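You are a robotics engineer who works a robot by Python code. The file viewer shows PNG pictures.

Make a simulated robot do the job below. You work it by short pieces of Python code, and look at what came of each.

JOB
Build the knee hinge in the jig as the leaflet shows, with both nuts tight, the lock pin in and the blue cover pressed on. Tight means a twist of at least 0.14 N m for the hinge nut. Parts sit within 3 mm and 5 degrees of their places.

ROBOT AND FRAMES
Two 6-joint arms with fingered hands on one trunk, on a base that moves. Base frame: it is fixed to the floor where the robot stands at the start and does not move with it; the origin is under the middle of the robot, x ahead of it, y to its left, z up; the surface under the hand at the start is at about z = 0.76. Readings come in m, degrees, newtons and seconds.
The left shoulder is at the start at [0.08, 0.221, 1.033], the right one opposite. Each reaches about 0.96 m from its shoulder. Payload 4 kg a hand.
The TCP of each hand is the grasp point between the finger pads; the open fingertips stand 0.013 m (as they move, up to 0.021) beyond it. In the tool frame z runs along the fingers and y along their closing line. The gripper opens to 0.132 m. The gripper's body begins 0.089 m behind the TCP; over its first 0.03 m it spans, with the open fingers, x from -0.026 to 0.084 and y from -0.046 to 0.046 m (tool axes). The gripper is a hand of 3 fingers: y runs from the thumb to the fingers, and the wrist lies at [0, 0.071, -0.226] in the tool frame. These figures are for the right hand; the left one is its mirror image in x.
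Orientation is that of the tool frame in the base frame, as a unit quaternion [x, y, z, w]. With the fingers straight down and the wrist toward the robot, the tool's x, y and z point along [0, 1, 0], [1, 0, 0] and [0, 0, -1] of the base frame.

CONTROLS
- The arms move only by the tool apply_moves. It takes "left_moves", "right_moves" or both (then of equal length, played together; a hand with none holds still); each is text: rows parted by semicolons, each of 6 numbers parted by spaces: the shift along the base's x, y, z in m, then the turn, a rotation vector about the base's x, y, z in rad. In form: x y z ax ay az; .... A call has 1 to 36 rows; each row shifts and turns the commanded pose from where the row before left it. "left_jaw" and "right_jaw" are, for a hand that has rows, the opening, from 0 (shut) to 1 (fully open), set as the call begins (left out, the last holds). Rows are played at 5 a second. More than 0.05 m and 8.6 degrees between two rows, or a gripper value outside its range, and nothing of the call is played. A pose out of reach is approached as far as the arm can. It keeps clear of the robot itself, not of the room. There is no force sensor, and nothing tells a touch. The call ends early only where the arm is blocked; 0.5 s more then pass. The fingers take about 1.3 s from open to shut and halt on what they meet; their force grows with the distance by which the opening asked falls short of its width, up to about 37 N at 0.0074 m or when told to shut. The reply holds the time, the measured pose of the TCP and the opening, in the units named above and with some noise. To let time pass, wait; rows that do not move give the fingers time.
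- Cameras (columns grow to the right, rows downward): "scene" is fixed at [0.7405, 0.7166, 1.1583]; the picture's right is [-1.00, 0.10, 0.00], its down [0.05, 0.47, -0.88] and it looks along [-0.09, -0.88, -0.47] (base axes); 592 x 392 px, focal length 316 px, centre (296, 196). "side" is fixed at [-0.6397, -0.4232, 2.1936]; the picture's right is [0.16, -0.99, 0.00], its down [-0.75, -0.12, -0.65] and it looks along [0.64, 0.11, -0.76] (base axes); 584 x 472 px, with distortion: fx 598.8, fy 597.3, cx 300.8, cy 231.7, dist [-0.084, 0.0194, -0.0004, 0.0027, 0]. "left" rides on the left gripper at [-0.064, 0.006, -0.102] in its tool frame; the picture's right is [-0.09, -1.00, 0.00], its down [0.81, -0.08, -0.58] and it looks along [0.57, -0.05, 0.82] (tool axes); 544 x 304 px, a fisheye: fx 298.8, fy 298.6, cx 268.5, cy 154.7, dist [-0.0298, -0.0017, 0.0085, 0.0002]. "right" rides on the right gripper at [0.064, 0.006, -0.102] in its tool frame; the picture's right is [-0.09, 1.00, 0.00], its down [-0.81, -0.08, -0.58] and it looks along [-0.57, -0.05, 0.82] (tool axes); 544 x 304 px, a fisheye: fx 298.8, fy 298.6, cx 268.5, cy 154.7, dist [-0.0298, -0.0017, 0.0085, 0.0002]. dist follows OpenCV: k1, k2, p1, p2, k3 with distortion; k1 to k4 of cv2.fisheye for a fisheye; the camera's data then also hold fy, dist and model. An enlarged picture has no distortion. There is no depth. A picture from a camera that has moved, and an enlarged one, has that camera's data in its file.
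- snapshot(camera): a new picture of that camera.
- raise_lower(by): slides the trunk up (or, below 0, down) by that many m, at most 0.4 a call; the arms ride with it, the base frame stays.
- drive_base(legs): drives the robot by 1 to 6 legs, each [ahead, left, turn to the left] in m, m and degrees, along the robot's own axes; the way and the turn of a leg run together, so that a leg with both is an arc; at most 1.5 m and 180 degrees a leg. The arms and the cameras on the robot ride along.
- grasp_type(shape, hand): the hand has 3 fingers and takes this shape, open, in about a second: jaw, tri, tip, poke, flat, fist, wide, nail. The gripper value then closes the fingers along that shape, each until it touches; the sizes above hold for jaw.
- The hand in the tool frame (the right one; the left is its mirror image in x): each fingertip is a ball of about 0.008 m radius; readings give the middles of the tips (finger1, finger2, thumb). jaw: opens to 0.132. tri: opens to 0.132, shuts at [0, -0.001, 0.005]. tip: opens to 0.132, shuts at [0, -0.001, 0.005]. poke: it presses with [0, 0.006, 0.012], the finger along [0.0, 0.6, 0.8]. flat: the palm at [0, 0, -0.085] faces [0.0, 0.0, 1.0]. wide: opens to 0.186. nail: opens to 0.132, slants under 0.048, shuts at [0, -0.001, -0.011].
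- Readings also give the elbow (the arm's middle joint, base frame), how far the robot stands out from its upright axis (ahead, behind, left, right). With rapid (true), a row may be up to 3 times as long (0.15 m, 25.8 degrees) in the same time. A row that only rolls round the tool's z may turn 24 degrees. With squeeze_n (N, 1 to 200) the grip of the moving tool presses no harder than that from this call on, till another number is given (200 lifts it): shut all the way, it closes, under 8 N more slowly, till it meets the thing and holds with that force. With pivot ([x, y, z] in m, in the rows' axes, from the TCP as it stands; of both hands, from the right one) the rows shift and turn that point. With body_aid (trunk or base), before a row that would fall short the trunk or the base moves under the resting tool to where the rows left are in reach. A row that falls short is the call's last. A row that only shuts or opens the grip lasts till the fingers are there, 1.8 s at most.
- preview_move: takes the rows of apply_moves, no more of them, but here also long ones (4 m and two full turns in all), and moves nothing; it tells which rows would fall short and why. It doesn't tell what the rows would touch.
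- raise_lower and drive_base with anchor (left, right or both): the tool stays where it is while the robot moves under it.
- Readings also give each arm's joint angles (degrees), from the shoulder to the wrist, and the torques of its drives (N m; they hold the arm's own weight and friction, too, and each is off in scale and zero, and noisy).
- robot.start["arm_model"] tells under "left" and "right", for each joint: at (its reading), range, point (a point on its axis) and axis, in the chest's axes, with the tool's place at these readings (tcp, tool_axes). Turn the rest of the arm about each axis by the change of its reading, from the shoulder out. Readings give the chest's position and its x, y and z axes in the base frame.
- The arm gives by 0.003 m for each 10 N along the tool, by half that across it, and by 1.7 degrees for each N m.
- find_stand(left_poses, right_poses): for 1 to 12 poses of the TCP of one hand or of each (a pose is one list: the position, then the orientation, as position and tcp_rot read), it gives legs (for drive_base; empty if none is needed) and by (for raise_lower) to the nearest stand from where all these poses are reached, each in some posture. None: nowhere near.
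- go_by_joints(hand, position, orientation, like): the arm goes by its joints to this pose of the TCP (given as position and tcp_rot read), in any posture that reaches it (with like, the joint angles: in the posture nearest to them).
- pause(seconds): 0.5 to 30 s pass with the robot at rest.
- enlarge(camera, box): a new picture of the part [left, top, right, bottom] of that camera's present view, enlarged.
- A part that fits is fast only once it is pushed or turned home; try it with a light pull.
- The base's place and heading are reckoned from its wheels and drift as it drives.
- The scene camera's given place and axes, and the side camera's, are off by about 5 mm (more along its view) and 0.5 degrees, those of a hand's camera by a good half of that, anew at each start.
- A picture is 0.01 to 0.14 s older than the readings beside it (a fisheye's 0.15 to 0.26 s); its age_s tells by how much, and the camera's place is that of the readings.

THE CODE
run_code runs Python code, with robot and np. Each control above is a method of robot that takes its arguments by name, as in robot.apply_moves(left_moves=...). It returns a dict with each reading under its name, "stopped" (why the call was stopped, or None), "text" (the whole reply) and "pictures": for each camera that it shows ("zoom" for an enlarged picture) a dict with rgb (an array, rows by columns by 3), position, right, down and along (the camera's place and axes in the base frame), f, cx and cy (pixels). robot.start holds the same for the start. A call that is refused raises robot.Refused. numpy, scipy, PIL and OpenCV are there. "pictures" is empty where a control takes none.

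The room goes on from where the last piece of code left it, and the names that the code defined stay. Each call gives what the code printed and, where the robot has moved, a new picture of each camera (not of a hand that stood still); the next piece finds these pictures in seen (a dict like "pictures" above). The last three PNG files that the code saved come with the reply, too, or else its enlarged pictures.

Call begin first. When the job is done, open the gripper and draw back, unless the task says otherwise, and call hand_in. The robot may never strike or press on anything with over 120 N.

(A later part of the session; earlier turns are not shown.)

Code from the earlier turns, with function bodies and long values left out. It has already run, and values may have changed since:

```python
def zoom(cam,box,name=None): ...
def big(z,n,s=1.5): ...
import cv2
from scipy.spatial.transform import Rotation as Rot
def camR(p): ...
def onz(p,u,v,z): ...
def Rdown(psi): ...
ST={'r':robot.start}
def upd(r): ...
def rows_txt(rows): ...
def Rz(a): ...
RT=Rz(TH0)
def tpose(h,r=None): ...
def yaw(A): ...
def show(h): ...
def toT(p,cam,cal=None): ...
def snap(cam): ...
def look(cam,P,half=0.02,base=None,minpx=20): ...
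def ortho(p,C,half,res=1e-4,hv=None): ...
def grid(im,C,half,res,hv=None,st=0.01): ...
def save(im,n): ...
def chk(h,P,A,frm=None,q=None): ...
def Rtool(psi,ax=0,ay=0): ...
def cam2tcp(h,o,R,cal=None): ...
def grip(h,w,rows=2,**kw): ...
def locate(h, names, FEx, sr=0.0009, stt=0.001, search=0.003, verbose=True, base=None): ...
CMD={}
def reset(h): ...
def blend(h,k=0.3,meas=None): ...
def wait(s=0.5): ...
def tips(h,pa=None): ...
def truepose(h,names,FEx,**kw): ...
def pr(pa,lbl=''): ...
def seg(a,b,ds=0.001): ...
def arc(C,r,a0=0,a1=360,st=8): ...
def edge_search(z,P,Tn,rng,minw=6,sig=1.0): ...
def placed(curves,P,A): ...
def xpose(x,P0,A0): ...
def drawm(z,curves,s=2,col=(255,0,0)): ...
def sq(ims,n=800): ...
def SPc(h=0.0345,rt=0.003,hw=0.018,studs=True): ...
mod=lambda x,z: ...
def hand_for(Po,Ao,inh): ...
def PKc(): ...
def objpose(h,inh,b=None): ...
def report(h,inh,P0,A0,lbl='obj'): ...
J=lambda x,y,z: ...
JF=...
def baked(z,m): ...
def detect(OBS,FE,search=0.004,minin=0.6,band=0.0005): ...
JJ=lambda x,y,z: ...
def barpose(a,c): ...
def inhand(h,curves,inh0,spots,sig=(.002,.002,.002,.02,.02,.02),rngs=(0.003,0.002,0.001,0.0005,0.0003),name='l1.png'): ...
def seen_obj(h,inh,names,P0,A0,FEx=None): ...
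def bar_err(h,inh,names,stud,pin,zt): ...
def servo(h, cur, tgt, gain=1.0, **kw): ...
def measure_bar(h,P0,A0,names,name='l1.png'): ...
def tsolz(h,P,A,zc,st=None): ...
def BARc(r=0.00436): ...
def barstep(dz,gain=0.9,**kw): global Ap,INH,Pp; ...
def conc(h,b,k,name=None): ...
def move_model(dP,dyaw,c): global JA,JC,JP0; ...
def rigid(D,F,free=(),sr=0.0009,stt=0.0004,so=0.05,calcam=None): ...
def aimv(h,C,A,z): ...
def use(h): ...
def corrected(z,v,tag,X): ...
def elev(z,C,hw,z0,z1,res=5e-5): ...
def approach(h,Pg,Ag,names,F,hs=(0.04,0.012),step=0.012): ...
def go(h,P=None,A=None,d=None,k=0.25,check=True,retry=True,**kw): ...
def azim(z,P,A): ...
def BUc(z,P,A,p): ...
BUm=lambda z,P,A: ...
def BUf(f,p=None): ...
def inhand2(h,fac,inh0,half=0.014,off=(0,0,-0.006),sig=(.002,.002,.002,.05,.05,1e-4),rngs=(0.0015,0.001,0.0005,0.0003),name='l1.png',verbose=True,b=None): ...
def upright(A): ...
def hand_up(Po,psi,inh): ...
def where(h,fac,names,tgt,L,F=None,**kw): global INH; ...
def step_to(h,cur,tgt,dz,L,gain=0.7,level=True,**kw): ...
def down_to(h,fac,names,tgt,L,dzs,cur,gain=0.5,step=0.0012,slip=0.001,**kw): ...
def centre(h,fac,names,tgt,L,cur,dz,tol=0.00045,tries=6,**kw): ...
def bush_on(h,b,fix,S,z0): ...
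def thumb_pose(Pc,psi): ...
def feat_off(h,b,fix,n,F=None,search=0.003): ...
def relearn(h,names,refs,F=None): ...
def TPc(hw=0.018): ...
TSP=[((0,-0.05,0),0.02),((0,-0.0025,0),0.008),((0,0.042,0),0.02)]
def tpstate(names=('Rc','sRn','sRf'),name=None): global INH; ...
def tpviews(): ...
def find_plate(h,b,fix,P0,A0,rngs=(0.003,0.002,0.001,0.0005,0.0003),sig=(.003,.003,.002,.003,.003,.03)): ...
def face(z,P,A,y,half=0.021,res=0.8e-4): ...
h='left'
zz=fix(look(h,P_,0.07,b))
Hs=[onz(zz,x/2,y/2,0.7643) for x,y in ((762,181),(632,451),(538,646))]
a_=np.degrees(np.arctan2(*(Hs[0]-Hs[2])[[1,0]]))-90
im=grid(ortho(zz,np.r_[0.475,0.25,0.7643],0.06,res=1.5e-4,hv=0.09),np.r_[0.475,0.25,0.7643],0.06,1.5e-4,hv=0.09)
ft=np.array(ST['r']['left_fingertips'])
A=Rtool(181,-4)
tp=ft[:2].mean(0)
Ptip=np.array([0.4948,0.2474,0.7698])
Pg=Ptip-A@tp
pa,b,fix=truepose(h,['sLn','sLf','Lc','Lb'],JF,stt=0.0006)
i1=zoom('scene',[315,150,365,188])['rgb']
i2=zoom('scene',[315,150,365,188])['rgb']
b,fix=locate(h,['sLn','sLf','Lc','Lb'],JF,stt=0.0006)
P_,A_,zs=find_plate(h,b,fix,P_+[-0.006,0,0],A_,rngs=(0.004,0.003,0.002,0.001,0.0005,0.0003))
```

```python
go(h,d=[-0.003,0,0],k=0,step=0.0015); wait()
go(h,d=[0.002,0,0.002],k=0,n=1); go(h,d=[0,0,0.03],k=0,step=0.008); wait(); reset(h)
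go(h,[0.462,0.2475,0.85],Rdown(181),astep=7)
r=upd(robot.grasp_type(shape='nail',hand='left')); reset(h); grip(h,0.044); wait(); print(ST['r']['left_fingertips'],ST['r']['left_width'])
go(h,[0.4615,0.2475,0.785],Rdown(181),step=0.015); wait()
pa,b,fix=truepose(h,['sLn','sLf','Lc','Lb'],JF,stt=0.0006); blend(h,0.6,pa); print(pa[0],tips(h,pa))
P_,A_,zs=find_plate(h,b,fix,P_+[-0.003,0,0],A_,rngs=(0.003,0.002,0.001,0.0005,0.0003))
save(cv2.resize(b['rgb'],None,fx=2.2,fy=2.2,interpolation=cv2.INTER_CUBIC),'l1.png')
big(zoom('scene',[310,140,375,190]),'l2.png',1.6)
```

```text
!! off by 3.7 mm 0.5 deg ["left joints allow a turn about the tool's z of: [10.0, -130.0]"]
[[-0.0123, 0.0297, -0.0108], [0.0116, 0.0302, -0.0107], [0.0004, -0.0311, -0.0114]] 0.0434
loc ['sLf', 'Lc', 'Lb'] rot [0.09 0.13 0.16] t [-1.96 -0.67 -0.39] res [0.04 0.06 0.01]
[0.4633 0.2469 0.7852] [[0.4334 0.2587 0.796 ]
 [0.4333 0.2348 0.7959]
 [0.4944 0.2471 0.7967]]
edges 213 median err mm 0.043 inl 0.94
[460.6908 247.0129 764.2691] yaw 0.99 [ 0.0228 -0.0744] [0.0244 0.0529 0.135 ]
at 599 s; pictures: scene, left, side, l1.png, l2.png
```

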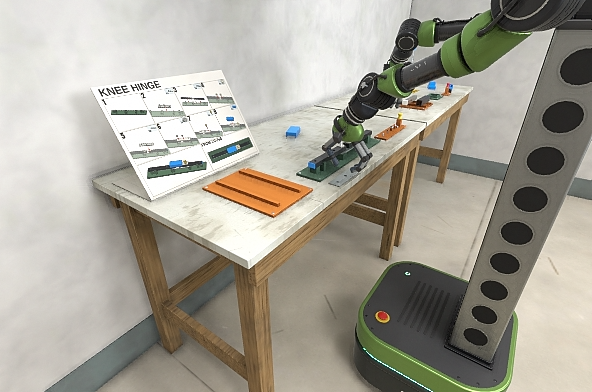

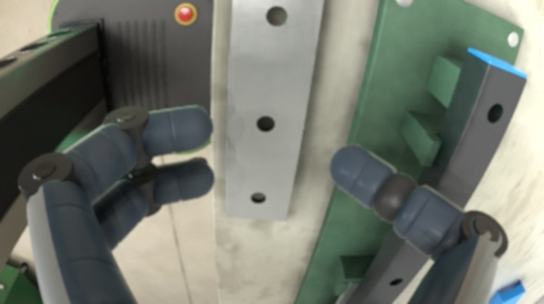

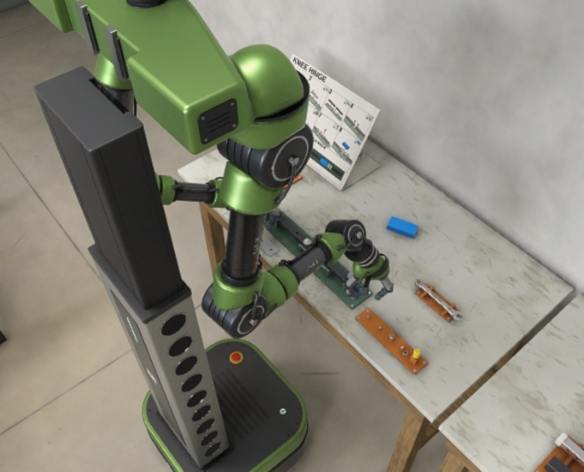

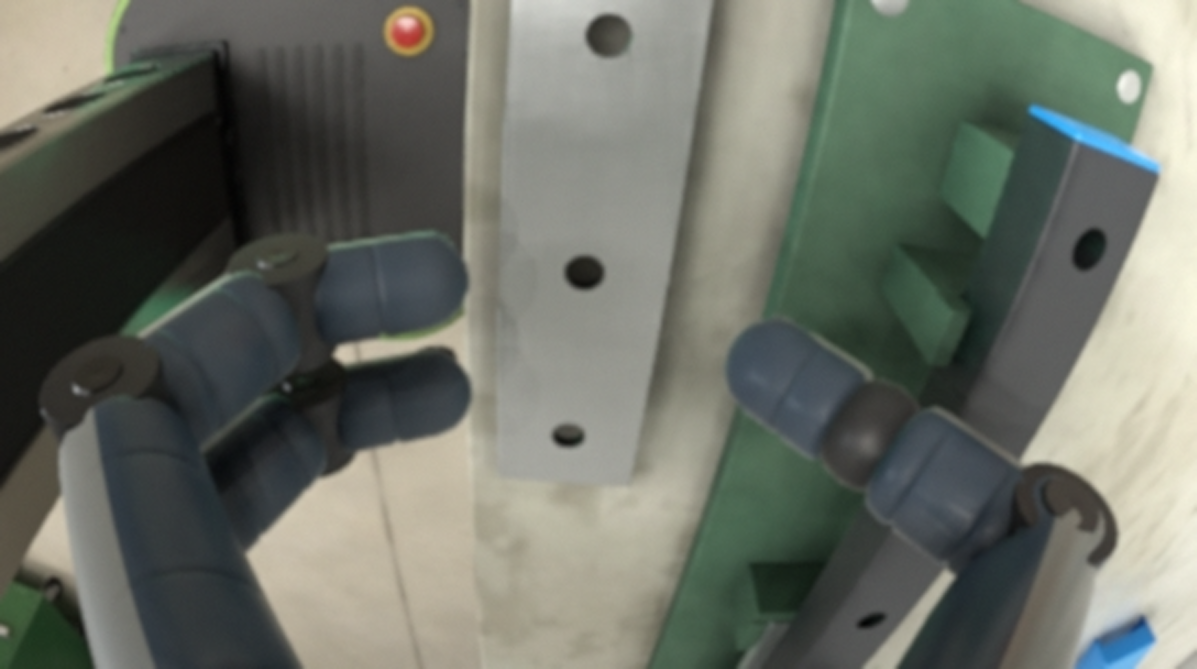

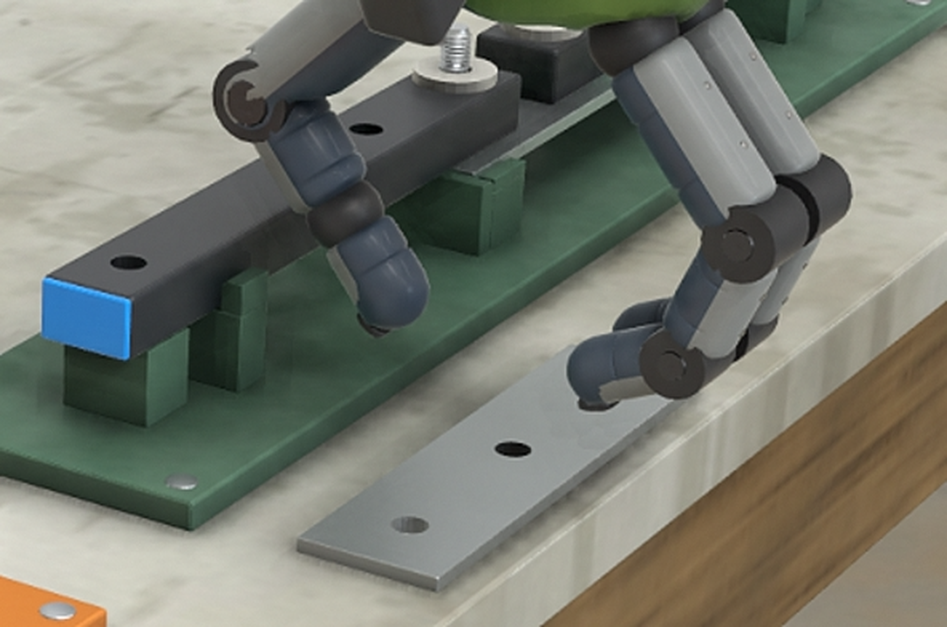

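```python
grip(h,0.038); wait(); print(ST['r']['left_fingertips'],ST['r']['left_width'])
Pg=np.array([0.4609,0.2470,0.7600]); Ag=Rdown(181)
print(robot.preview_move(left_moves=rows_txt([np.r_[RT@(Pg-CMD[h][0]),0,0,0]]))['text'])
go(h,Pg+[0,0,0.010],Ag,step=0.008,k=0); wait()
pa,b,fix=truepose(h,['sLn','sLf','Lc','Lb'],JF,stt=0.0006); print(pa[0]); P_,A_,zs=find_plate(h,b,fix,P_,A_,rngs=(0.002,0.001,0.0005,0.0003)); blend(h,0.7,pa)
go(h,Pg+[0,0,0.003],Ag,step=0.004,k=0); wait()
pa,b,fix=truepose(h,['sLn','sLf','Lc','Lb'],JF,stt=0.0006); print(pa[0],tips(h,pa)); P_,A_,zs=find_plate(h,b,fix,P_,A_,rngs=(0.002,0.001,0.0005,0.0003))
save(cv2.resize(b['rgb'],None,fx=2.2,fy=2.2,interpolation=cv2.INTER_CUBIC),'l1.png')
big(zoom('scene',[320,155,370,190]),'l2.png',1.8)
```

```text
[[-0.0118, 0.0269, -0.0098], [0.0128, 0.0272, -0.0107], [0.0, -0.0281, -0.0123]] 0.0372
every row is in reach
left fingertips at the last pose, as now bent (base frame): [[0.498, -0.089, 0.77], [0.482, -0.107, 0.771], [0.532, -0.134, 0.772]]
loc ['sLn', 'sLf', 'Lc'] rot [0.11 0.11 0.01] t [-1.93 -0.76  0.39] res [0.04 0.06 0.12]
[0.461  0.2476 0.7698]
edges 213 median err mm 0.036 inl 0.93
[460.3854 247.3622 764.3256] yaw 0.80 [ 0.0212 -0.0395] [0.0247 0.0556 0.1206]
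loc ['sLn', 'Lc'] rot [ 0.07 -0.   -0.06] t [-2.18  1.41  0.52] res [0.03 0.03]
[0.4609 0.2471 0.7629] [[0.4338 0.2584 0.7726]
 [0.434  0.2338 0.7736]
 [0.489  0.2477 0.7753]]
edges 215 median err mm 0.038 inl 0.92
[460.2609 247.4644 764.2507] yaw 0.70 [ 0.0147 -0.0173] [0.025  0.0548 0.1156]
at 603 s; pictures: scene, left, side, l1.png, l2.png
```

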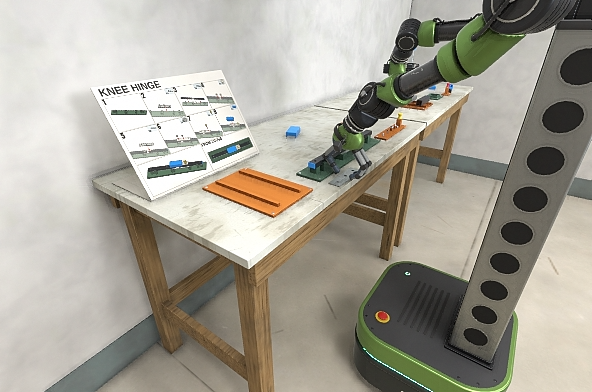

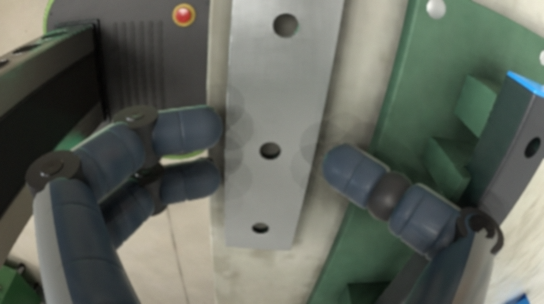

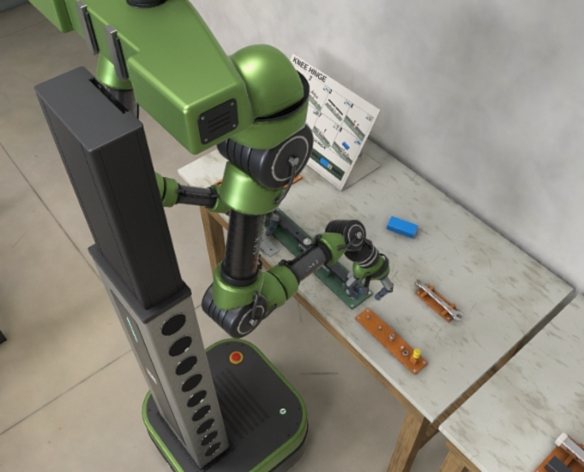

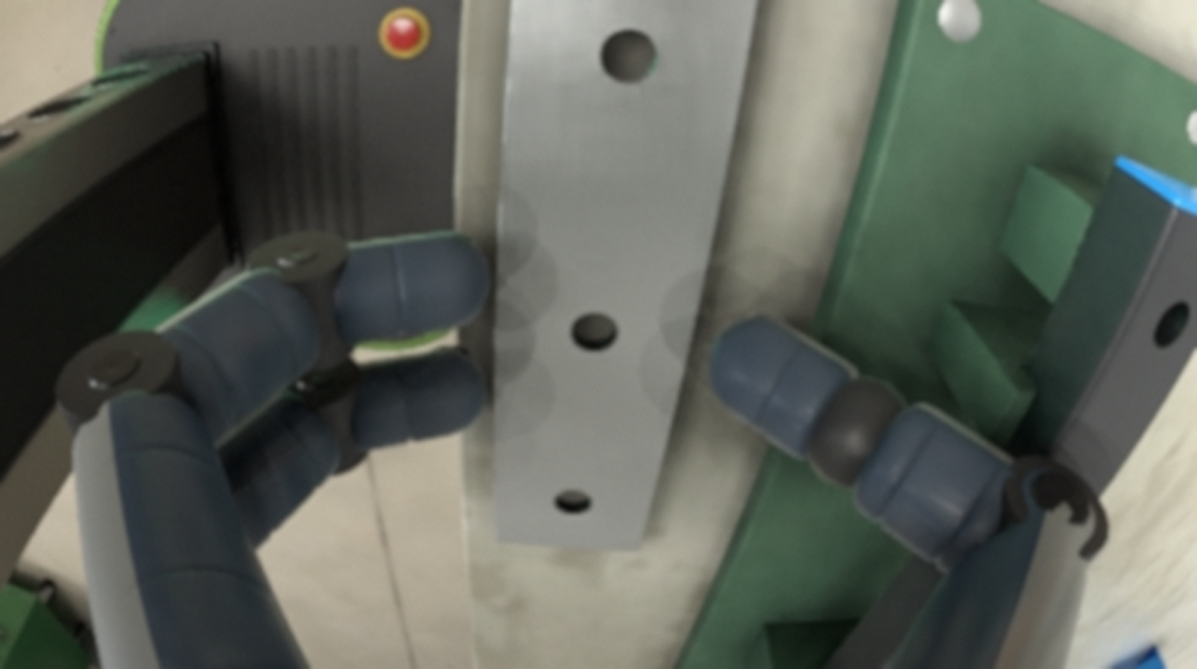

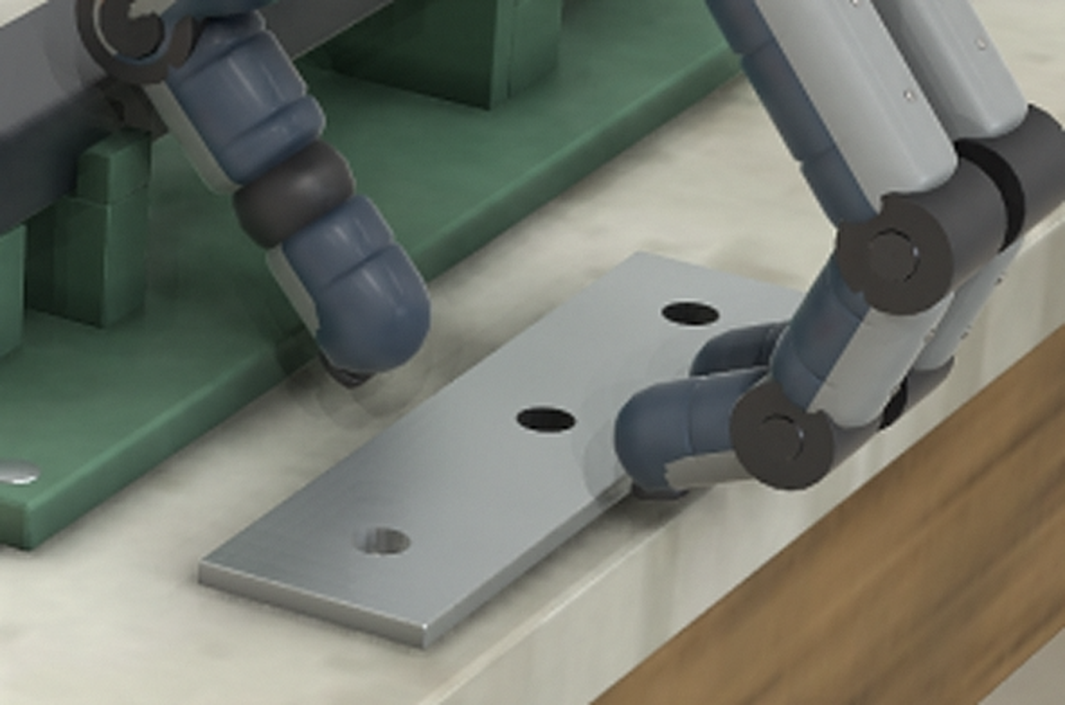

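```python
go(h,d=[0,0,-0.004],step=0.002,k=0); wait(); print(tpose(h)[0],ST['r']['left_fingertips'])
i1=zoom('scene',[320,155,370,190])['rgb']
grip(h,0.0,rows=2,squeeze_n=10); wait(); print(tpose(h)[0],ST['r']['left_fingertips'],ST['r']['left_width'])
i2=zoom('scene',[320,155,370,190])['rgb']
go(h,d=[0,0,0.006],step=0.003,k=0); wait(); print(tpose(h)[0],ST['r']['left_fingertips'],ST['r']['left_width'])
i3=zoom('scene',[320,155,370,190])['rgb']
b=snap(h); save(cv2.resize(b['rgb'],None,fx=2.2,fy=2.2,interpolation=cv2.INTER_CUBIC),'l1.png')
save(sq([i1,i2],600),'l2.png'); big(i3,'l3.png',1.8)
```

```text
[0.4607 0.2469 0.7588] [[-0.0118, 0.0269, -0.0098], [0.0128, 0.0272, -0.0107], [0.0, -0.0281, -0.0123]]
[0.4599 0.2468 0.7592] [[-0.0125, 0.0212, -0.011], [0.0121, 0.0211, -0.0113], [0.0, -0.0207, -0.0139]] 0.0267
[0.4604 0.2469 0.7639] [[-0.0125, 0.0212, -0.011], [0.0121, 0.0211, -0.0113], [0.0, -0.0207, -0.0139]] 0.0266
at 608 s; pictures: scene, left, side, l1.png, l2.png, l3.png
```

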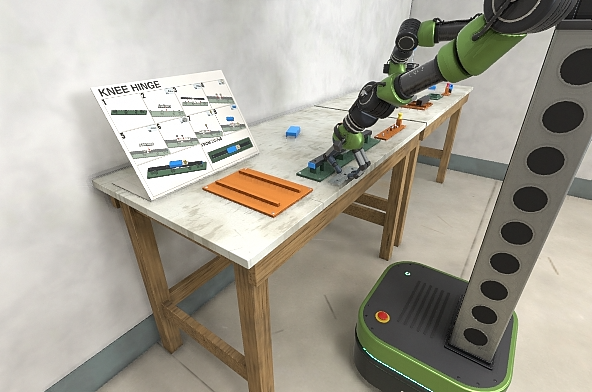

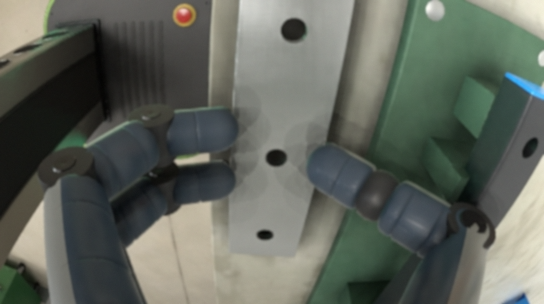

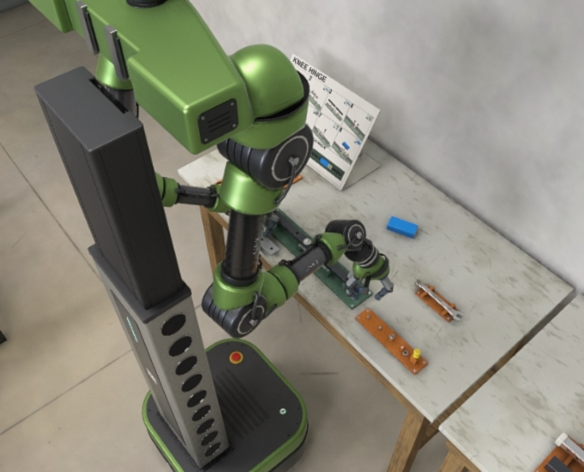

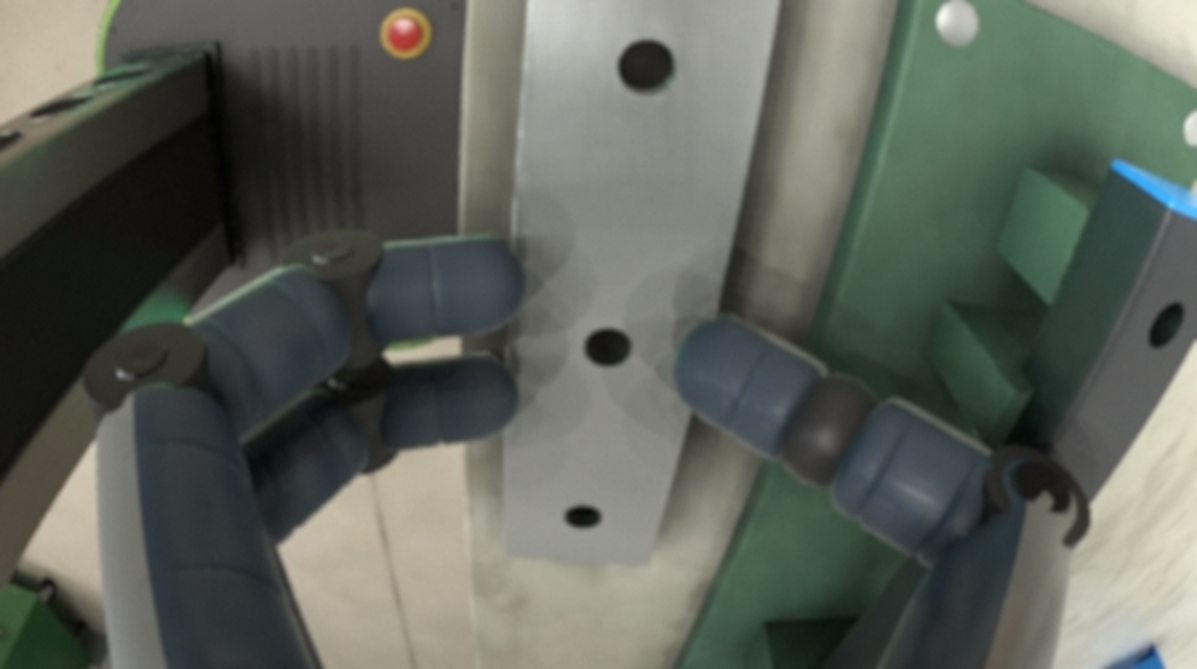

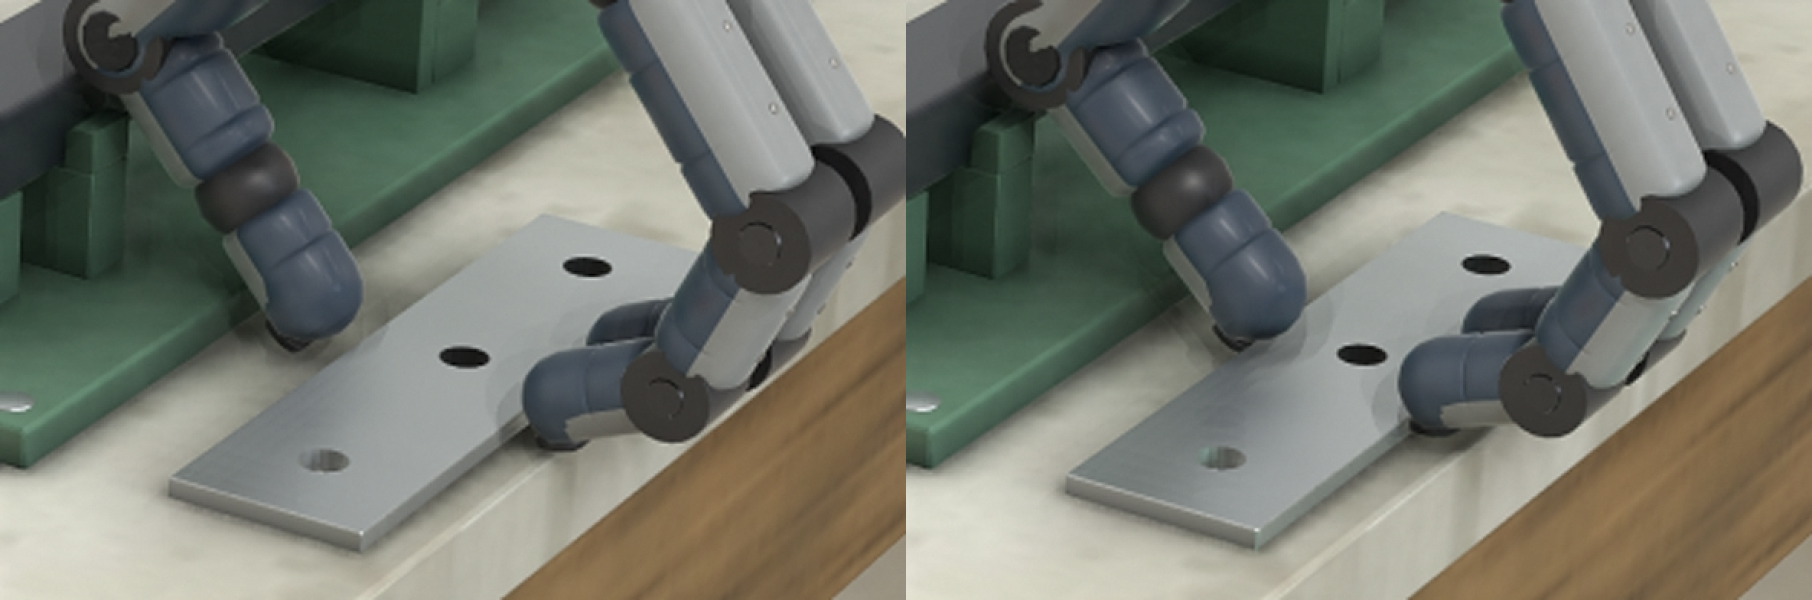

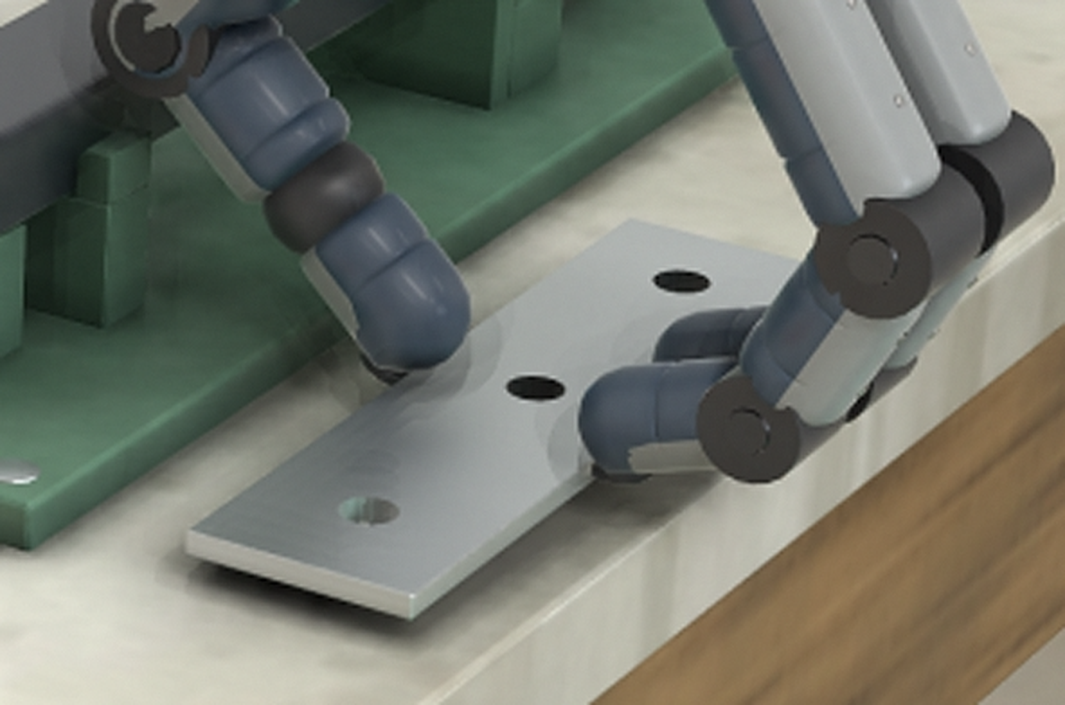

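```python
def TPn(hw=0.018):
    return [seg((s*hw,-0.065,-0.0002),(s*hw,-0.026,-0.0002)) for s in(1,-1)]+[seg((s*hw,0.024,-0.0002),(s*hw,0.055,-0.0002)) for s in (1,-1)]+[seg((-0.016,-0.0672,0),(0.016,-0.0672,0))]+[arc((0,y,0),0.00433,st=5) for y in (0.0476,-0.0025,-0.04955)]
Pt,At=tpose(h); INH=(At.T@(np.array([0.4617,0.2472,0.7695])-Pt),At.T@A_)
def pinh(): print('INH',(INH[0]*1e3).round(2),np.degrees(Rot.from_matrix(Rdown(180)@INH[1]).as_rotvec()).round(2),'w',ST['r'][h+'_width'])
INH=inhand(h,TPc(),INH,TSP); pinh()
for d in ([0.003,0,0.005],[0,-0.02,0],[0,0.0,0.0],[0,-0.02,0]):
    go(h,d=d,k=0,step=0.007); wait(); INH=inhand(h,TPc(),INH,TSP,rngs=(0.002,0.001,0.0005,0.0003)); pinh()
big(zoom('scene',[320,150,375,188]),'l2.png',1.6)
```

```text
edges 373 median err mm 0.018 inl 0.96
inhand change [ 0.52 -0.85 -1.15] [-0.36  0.07 -0.01] sd [0.02 0.04 0.07] [0.06 0.26 0.02]
INH [ 0.57 -1.86 -4.44] [-0.29  0.2  -0.63] w 0.0266
edges 370 median err mm 0.019 inl 0.98
inhand change [-0.01 -0.02 -0.06] [-0.09 -0.07  0.02] sd [0.02 0.04 0.07] [0.05 0.22 0.02]
INH [ 0.58 -1.85 -4.38] [-0.38  0.13 -0.61] w 0.0266
edges 371 median err mm 0.016 inl 0.96
inhand change [ 0.65  0.03 -0.28] [ 0.14  1.4  -0.02] sd [0.02 0.04 0.07] [0.05 0.2  0.02]
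INH [ 0.57 -2.5  -4.1 ] [-0.22  1.53 -0.62] w 0.0255
edges 374 median err mm 0.019 inl 0.97
inhand change [ 0.01 -0.01 -0.05] [ 0.02  0.24 -0.  ] sd [0.02 0.04 0.08] [0.06 0.24 0.02]
INH [ 0.58 -2.51 -4.04] [-0.19  1.76 -0.62] w 0.0255
edges 374 median err mm 0.019 inl 0.98
inhand change [-0.07 -0.01 -0.13] [ 0.85 -0.09 -0.02] sd [0.02 0.05 0.08] [0.06 0.24 0.02]
INH [ 0.59 -2.44 -3.92] [ 0.66  1.66 -0.63] w 0.0252
at 613 s; pictures: scene, left, side, l2.png
```

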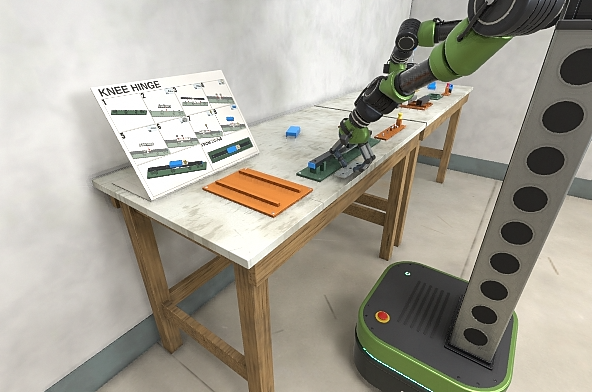

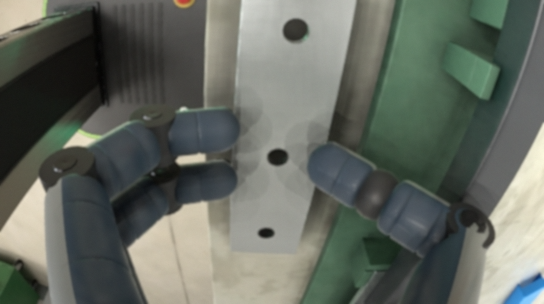

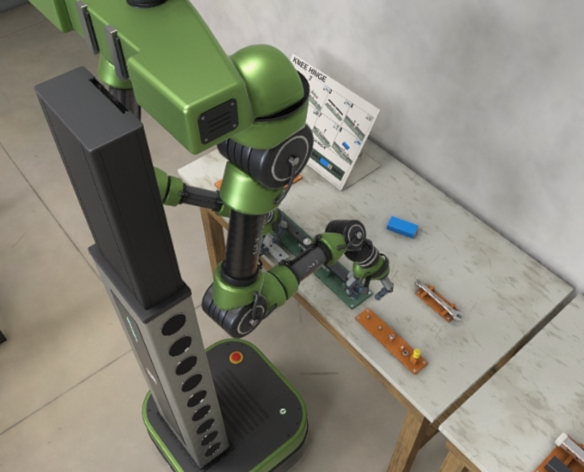

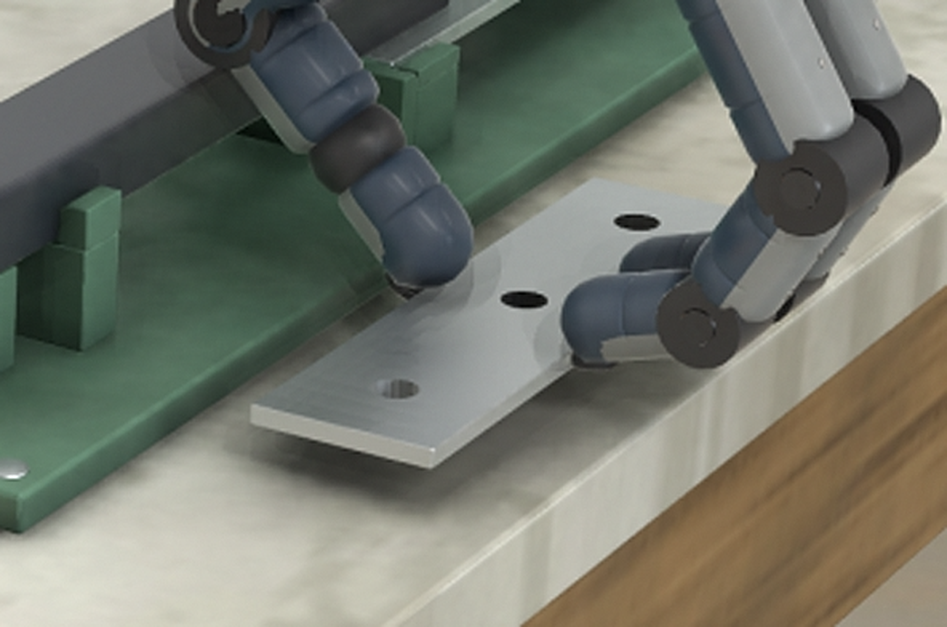

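```python
Pp,Ap,b=objpose(h,INH); print(Pp, CMD[h][0])
go(h,d=[-0.002,0.008,-(Pp[2]-0.7643)+0.0003],k=0,step=0.004); wait()
grip(h,0.036,squeeze_n=200); wait(); print(ST['r']['left_fingertips'],ST['r']['left_width'])
go(h,d=[0,0,0.005],k=0,step=0.003); wait(); reset(h)
pa,b,fix=truepose(h,['sLn','sLf','Lc','Lb'],JF,stt=0.0008); print(pa[0]); P_,A_,zs=find_plate(h,b,fix,np.r_[Pp[0]-0.002,Pp[1]+0.008,0.7643],A_); blend(h,0.7,pa)
big(zoom('scene',[320,150,375,188]),'l2.png',1.6)
```

```text
[0.4672 0.2063 0.7733] [0.4639 0.207  0.77  ]
[[-0.0116, 0.0258, -0.0111], [0.0113, 0.0259, -0.0101], [-0.0004, -0.0272, -0.0118]] 0.0355
Traceback (most recent call last):
  File "code29", line 19, in truepose
    b,fix=locate(h,names,FEx,**kw); z=fix(b); return cam2tcp(h,z['position'],camR(z)),b,fix
          ~~~~~~^^^^^^^^^^^^^^^^^^
  File "code26", line 10, in locate
    D=detect(ob,FEx,search=search); c=b['position']; x,e=pnp(D,FEx,c,sr=sr,stt=stt)
                                                         ~~~^^^^^^^^^^^^^^^^^^^^^^^
  File "code17", line 17, in pnp
    f=least_squares(res,np.zeros(6),loss='soft_l1',f_scale=2.0,x_scale=1e-3)
  File "code17", line 15, in res
    R=Rot.from_rotvec(x[:3]); o=c+R.apply(O-c)+x[3:]; d=R.apply(Dd); w=P-o
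                                          ~^~
ValueError: operands could not be broadcast together with shapes (0,) (3,)
at 618 s; pictures: scene, left, side, 2156_zoom.png
```

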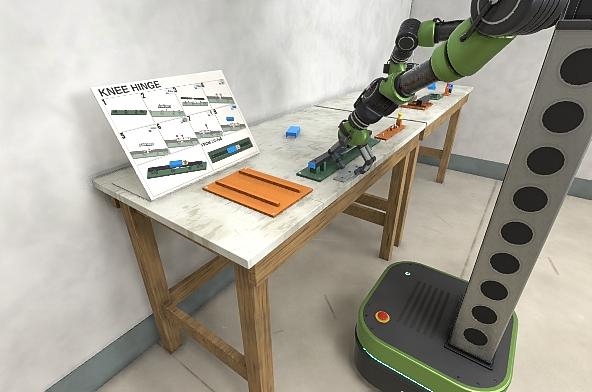

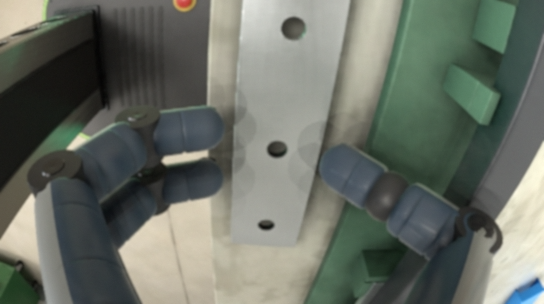

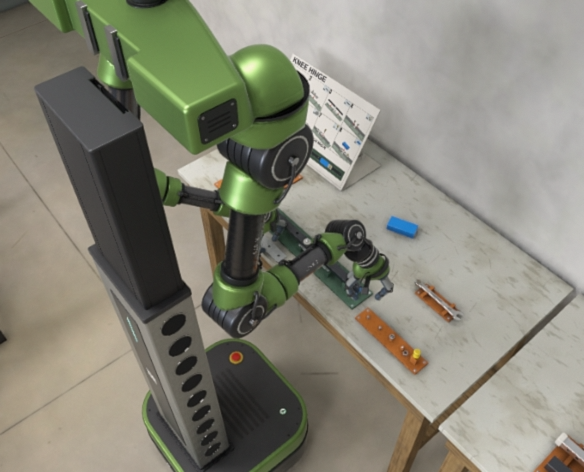

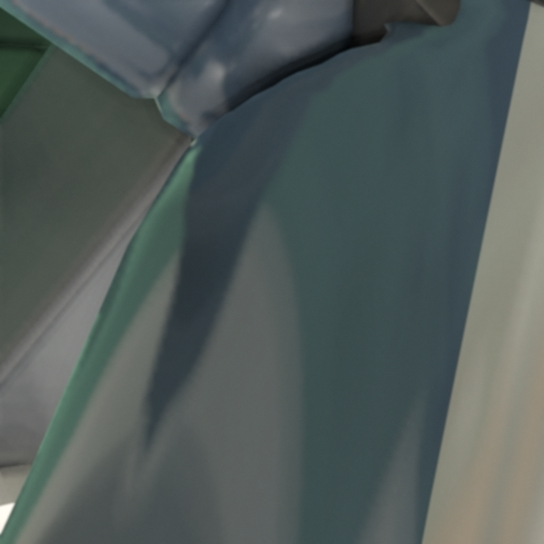

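```python
idf=lambda z:z
def relplate(P0,A0):
    b=snap(h); Pt,At=cam2tcp(h,b['position'],camR(b)); P,A,zs=find_plate(h,b,idf,P0,A0); return P,A,Pt,At
P_,A_,Pt,At=relplate(np.r_[Pp[0]-0.002,Pp[1]+0.008,0.7643],A_); print(Pt-P_,CMD[h][0])
Ag=Rtool(yaw(A_)+90,-3.0)
want=np.array([-0.0010,0.0,-0.0046])   # TCP relative to the plate's top centre
go(h,CMD[h][0]+(P_+want-Pt)+[0,0,0.003],Ag,k=0,step=0.003); wait()
P_,A_,Pt,At=relplate(P_,A_); print(Pt-P_,CMD[h][0])
go(h,d=(P_+want-Pt)+[0,0,-0.0005],k=0,step=0.002); wait()
P_,A_,Pt,At=relplate(P_,A_); print(Pt-P_,CMD[h][0],ST['r']['left_fingertips'])
big(zoom('scene',[325,152,370,185]),'l2.png',1.8)
```

```text
edges 215 median err mm 0.042 inl 0.91
[464.6272 213.6583 764.4152] yaw 0.73 [ 0.0087 -0.0254] [0.0268 0.058  0.1243]
[-0.0024  0.001   0.0023] [0.462 0.216 0.766]
edges 216 median err mm 0.035 inl 0.93
[465.4476 215.1558 764.4856] yaw 0.85 [ 0.0079 -0.0322] [0.0239 0.0564 0.1195]
[-0.0024  0.0002 -0.0005] [0.4634 0.215  0.7621]
!! off by 5.8 mm 1.4 deg ["left joints allow a turn about the tool's z of: [0.0, -330.0]"]
edges 213 median err mm 0.034 inl 0.95
[464.5324 214.3698 764.8799] yaw 0.77 [0.0031 0.0124] [0.0241 0.0562 0.1152]
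[-0.0016  0.0006 -0.0018] [0.4649 0.2148 0.7575] [[-0.0116, 0.0258, -0.0111], [0.0113, 0.0259, -0.0101], [0.0002, -0.0272, -0.0116]]
at 621 s; pictures: scene, left, side, l2.png
```

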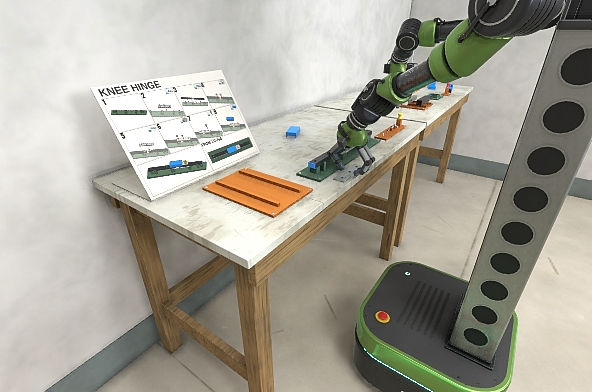

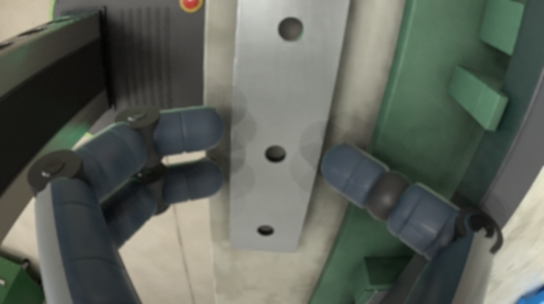

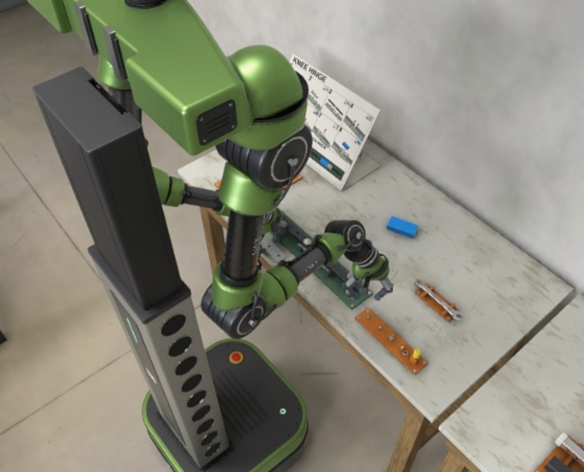

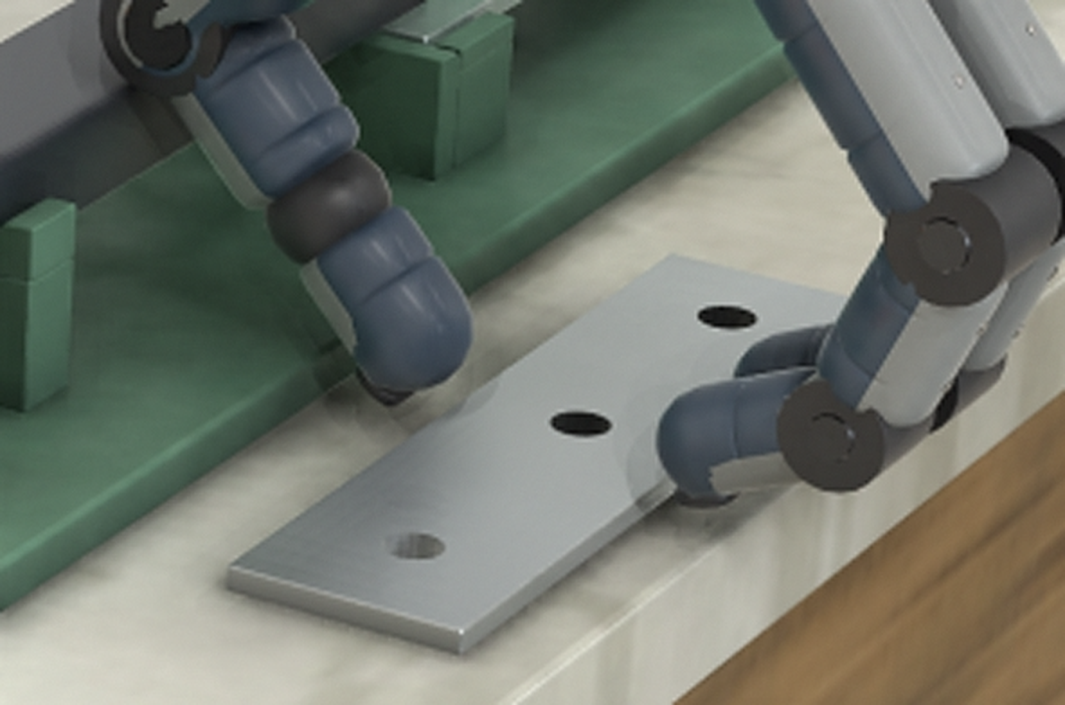

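```python
print(ST['r']['text'][-900:])
i0=zoom('scene',[305,140,355,180])['rgb']
go(h,d=[-0.003,0,0.008],k=0,step=0.003); wait(); show(h)
i1=zoom('scene',[305,140,355,180])['rgb']
save(sq([i0,i1],700),'l2.png')
b=snap(h); z=look(h,[0.53,0.215,0.805],0.03,b); big(z,'l1.png',1.6)
```

```text
6, 0.0258, -0.0111], [0.0113, 0.0259, -0.0101], [0.0002, -0.0272, -0.0116]]
left_joint angles: [-26.1, -18.3, 0.0, 79.5, -33.2, -30.0, -129.3]
left_joint torques: [4.21, 3.12, 0.74, 7.13, -0.68, 0.45, -0.26]
left_elbow: [0.3312, 0.1588, 1.1891]
right_position: [0.2652, -0.455, 0.9013]
right_tcp_rot: [0.008, 1.0, 0.001, 0.001]
right_width: 0.0396
right_shape: tri
right_fingertips: [[0.0116, 0.0276, 0.0048], [-0.0113, 0.0279, 0.0045], [0.0002, -0.0294, 0.0041]]
right_joint angles: [-5.8, -21.9, 0.0, 106.9, -36.1, -65.1, -113.9]
right_joint torques: [-0.3, 3.07, 0.78, 7.35, -0.49, 0.14, -0.19]
right_elbow: [-0.0105, -0.1929, 1.1912]
trunk travel left (down, up): [-0.809, 0.031]
robot x, y, heading: [0.157, -0.0314, -40.2]
stands out: [0.408, 0.29, 0.329, 0.312]
chest position: [0.1566, -0.0317, 1.5547]
chest axes: [[0.7613, -0.6484, 0.0009], [0.6484, 0.7613, 0.0003], [-0.0009, 0.0004, 1.0]]
left P [0.4612 0.2149 0.7663] psi 180.80 z-axis [-0.0546  0.0003 -0.9985] w 0.0355 q [-26.0, -18.3, 0.0, 80.8, -29.7, -32.2, -132.7] t 622.0
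at 622 s; pictures: scene, left, side, l1.png
```

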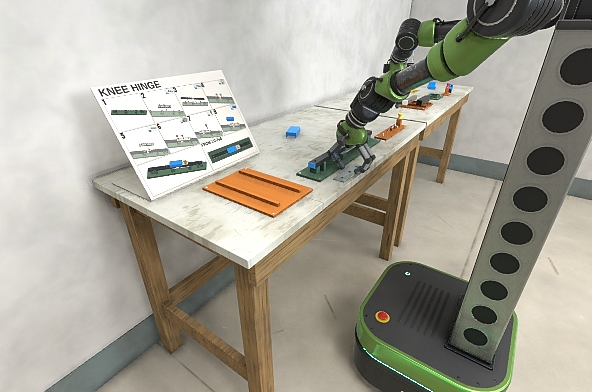

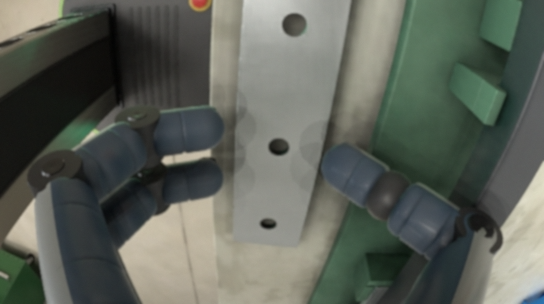

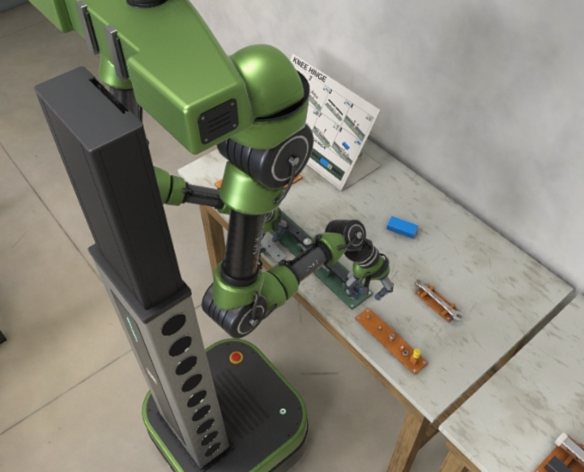

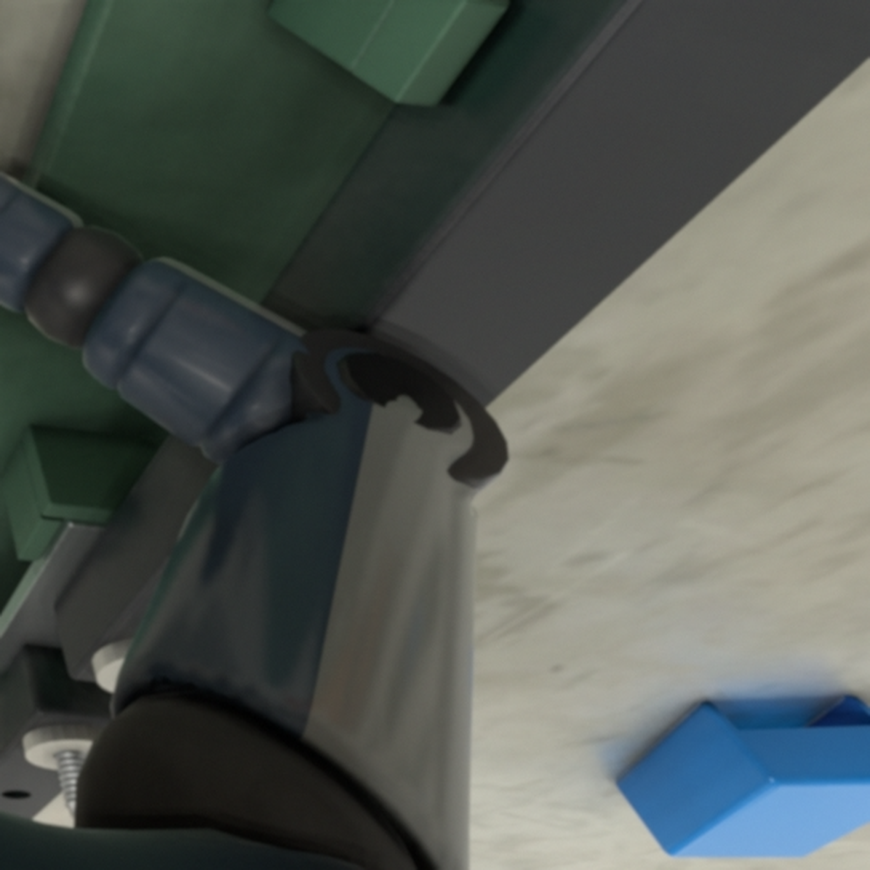

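```python
import os; print(os.getcwd())
save(np.hstack([i0,i1]),'l3.png')
zs_=toT(zoom('scene',[305,140,355,180]),'scene'); print(zs_['rgb'].shape)
bb=snap(h)
```

```text
/workdir/runs/start0
(392, 592, 3)
at 622 s; pictures: l3.png
```

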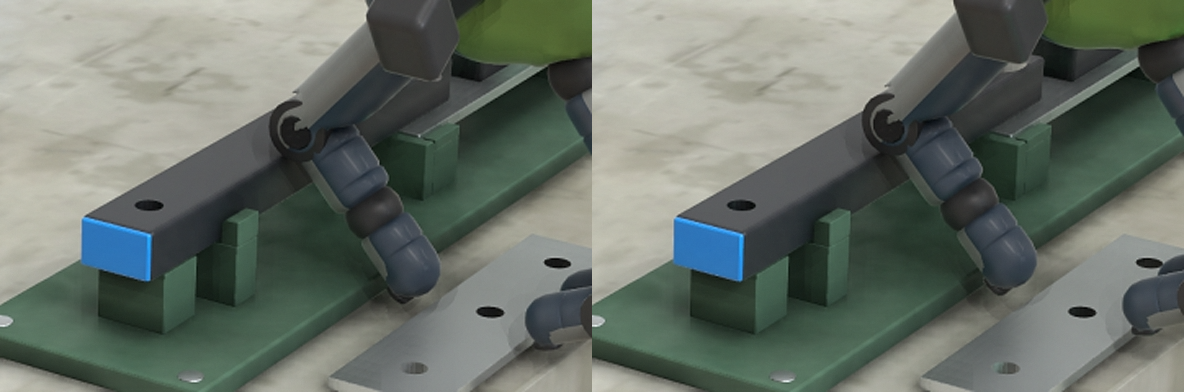

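```python
reset(h); P_,A_,Pt,At=relplate(P_,A_); print(Pt-P_,CMD[h][0])
off=np.array([0.4647,0.2143,0.7643])-P_   # plate's place as measured several times
CMD[h][0]=Pt+off
go(h,[0.4590,0.2143,0.7640],k=0,step=0.002); go(h,[0.4565,0.2143,0.7615],k=0,step=0.002); wait()
P_,A_,Pt,At=relplate(P_,A_); print(Pt-P_,CMD[h][0])
go(h,d=[-0.0065,0,0],k=0,step=0.002); wait()
P_,A_,Pt,At=relplate(P_+[-0.005,0,0],A_); print(Pt-P_,CMD[h][0])
big(zoom('scene',[325,152,370,185]),'l2.png',1.8)
```

```text
edges 216 median err mm 0.035 inl 0.92
[464.3319 214.7042 762.8429] yaw 0.82 [0.0025 0.0306] [0.0234 0.0544 0.1168]
[-0.0027 -0.0004  0.0023] [0.4612 0.2149 0.7663]
edges 210 median err mm 0.036 inl 0.96
[464.7071 215.0453 763.4023] yaw 0.74 [ 0.0015 -0.0424] [0.0259 0.0564 0.1203]
[-0.008  -0.0003 -0.0017] [0.4565 0.2143 0.7615]
edges 213 median err mm 0.034 inl 0.93
[459.714  214.6049 763.7313] yaw 0.74 [-0.0079  0.008 ] [0.026  0.0558 0.1161]
[-0.0085 -0.0001 -0.0017] [0.45   0.2143 0.7615]
at 626 s; pictures: scene, left, side, l2.png
```

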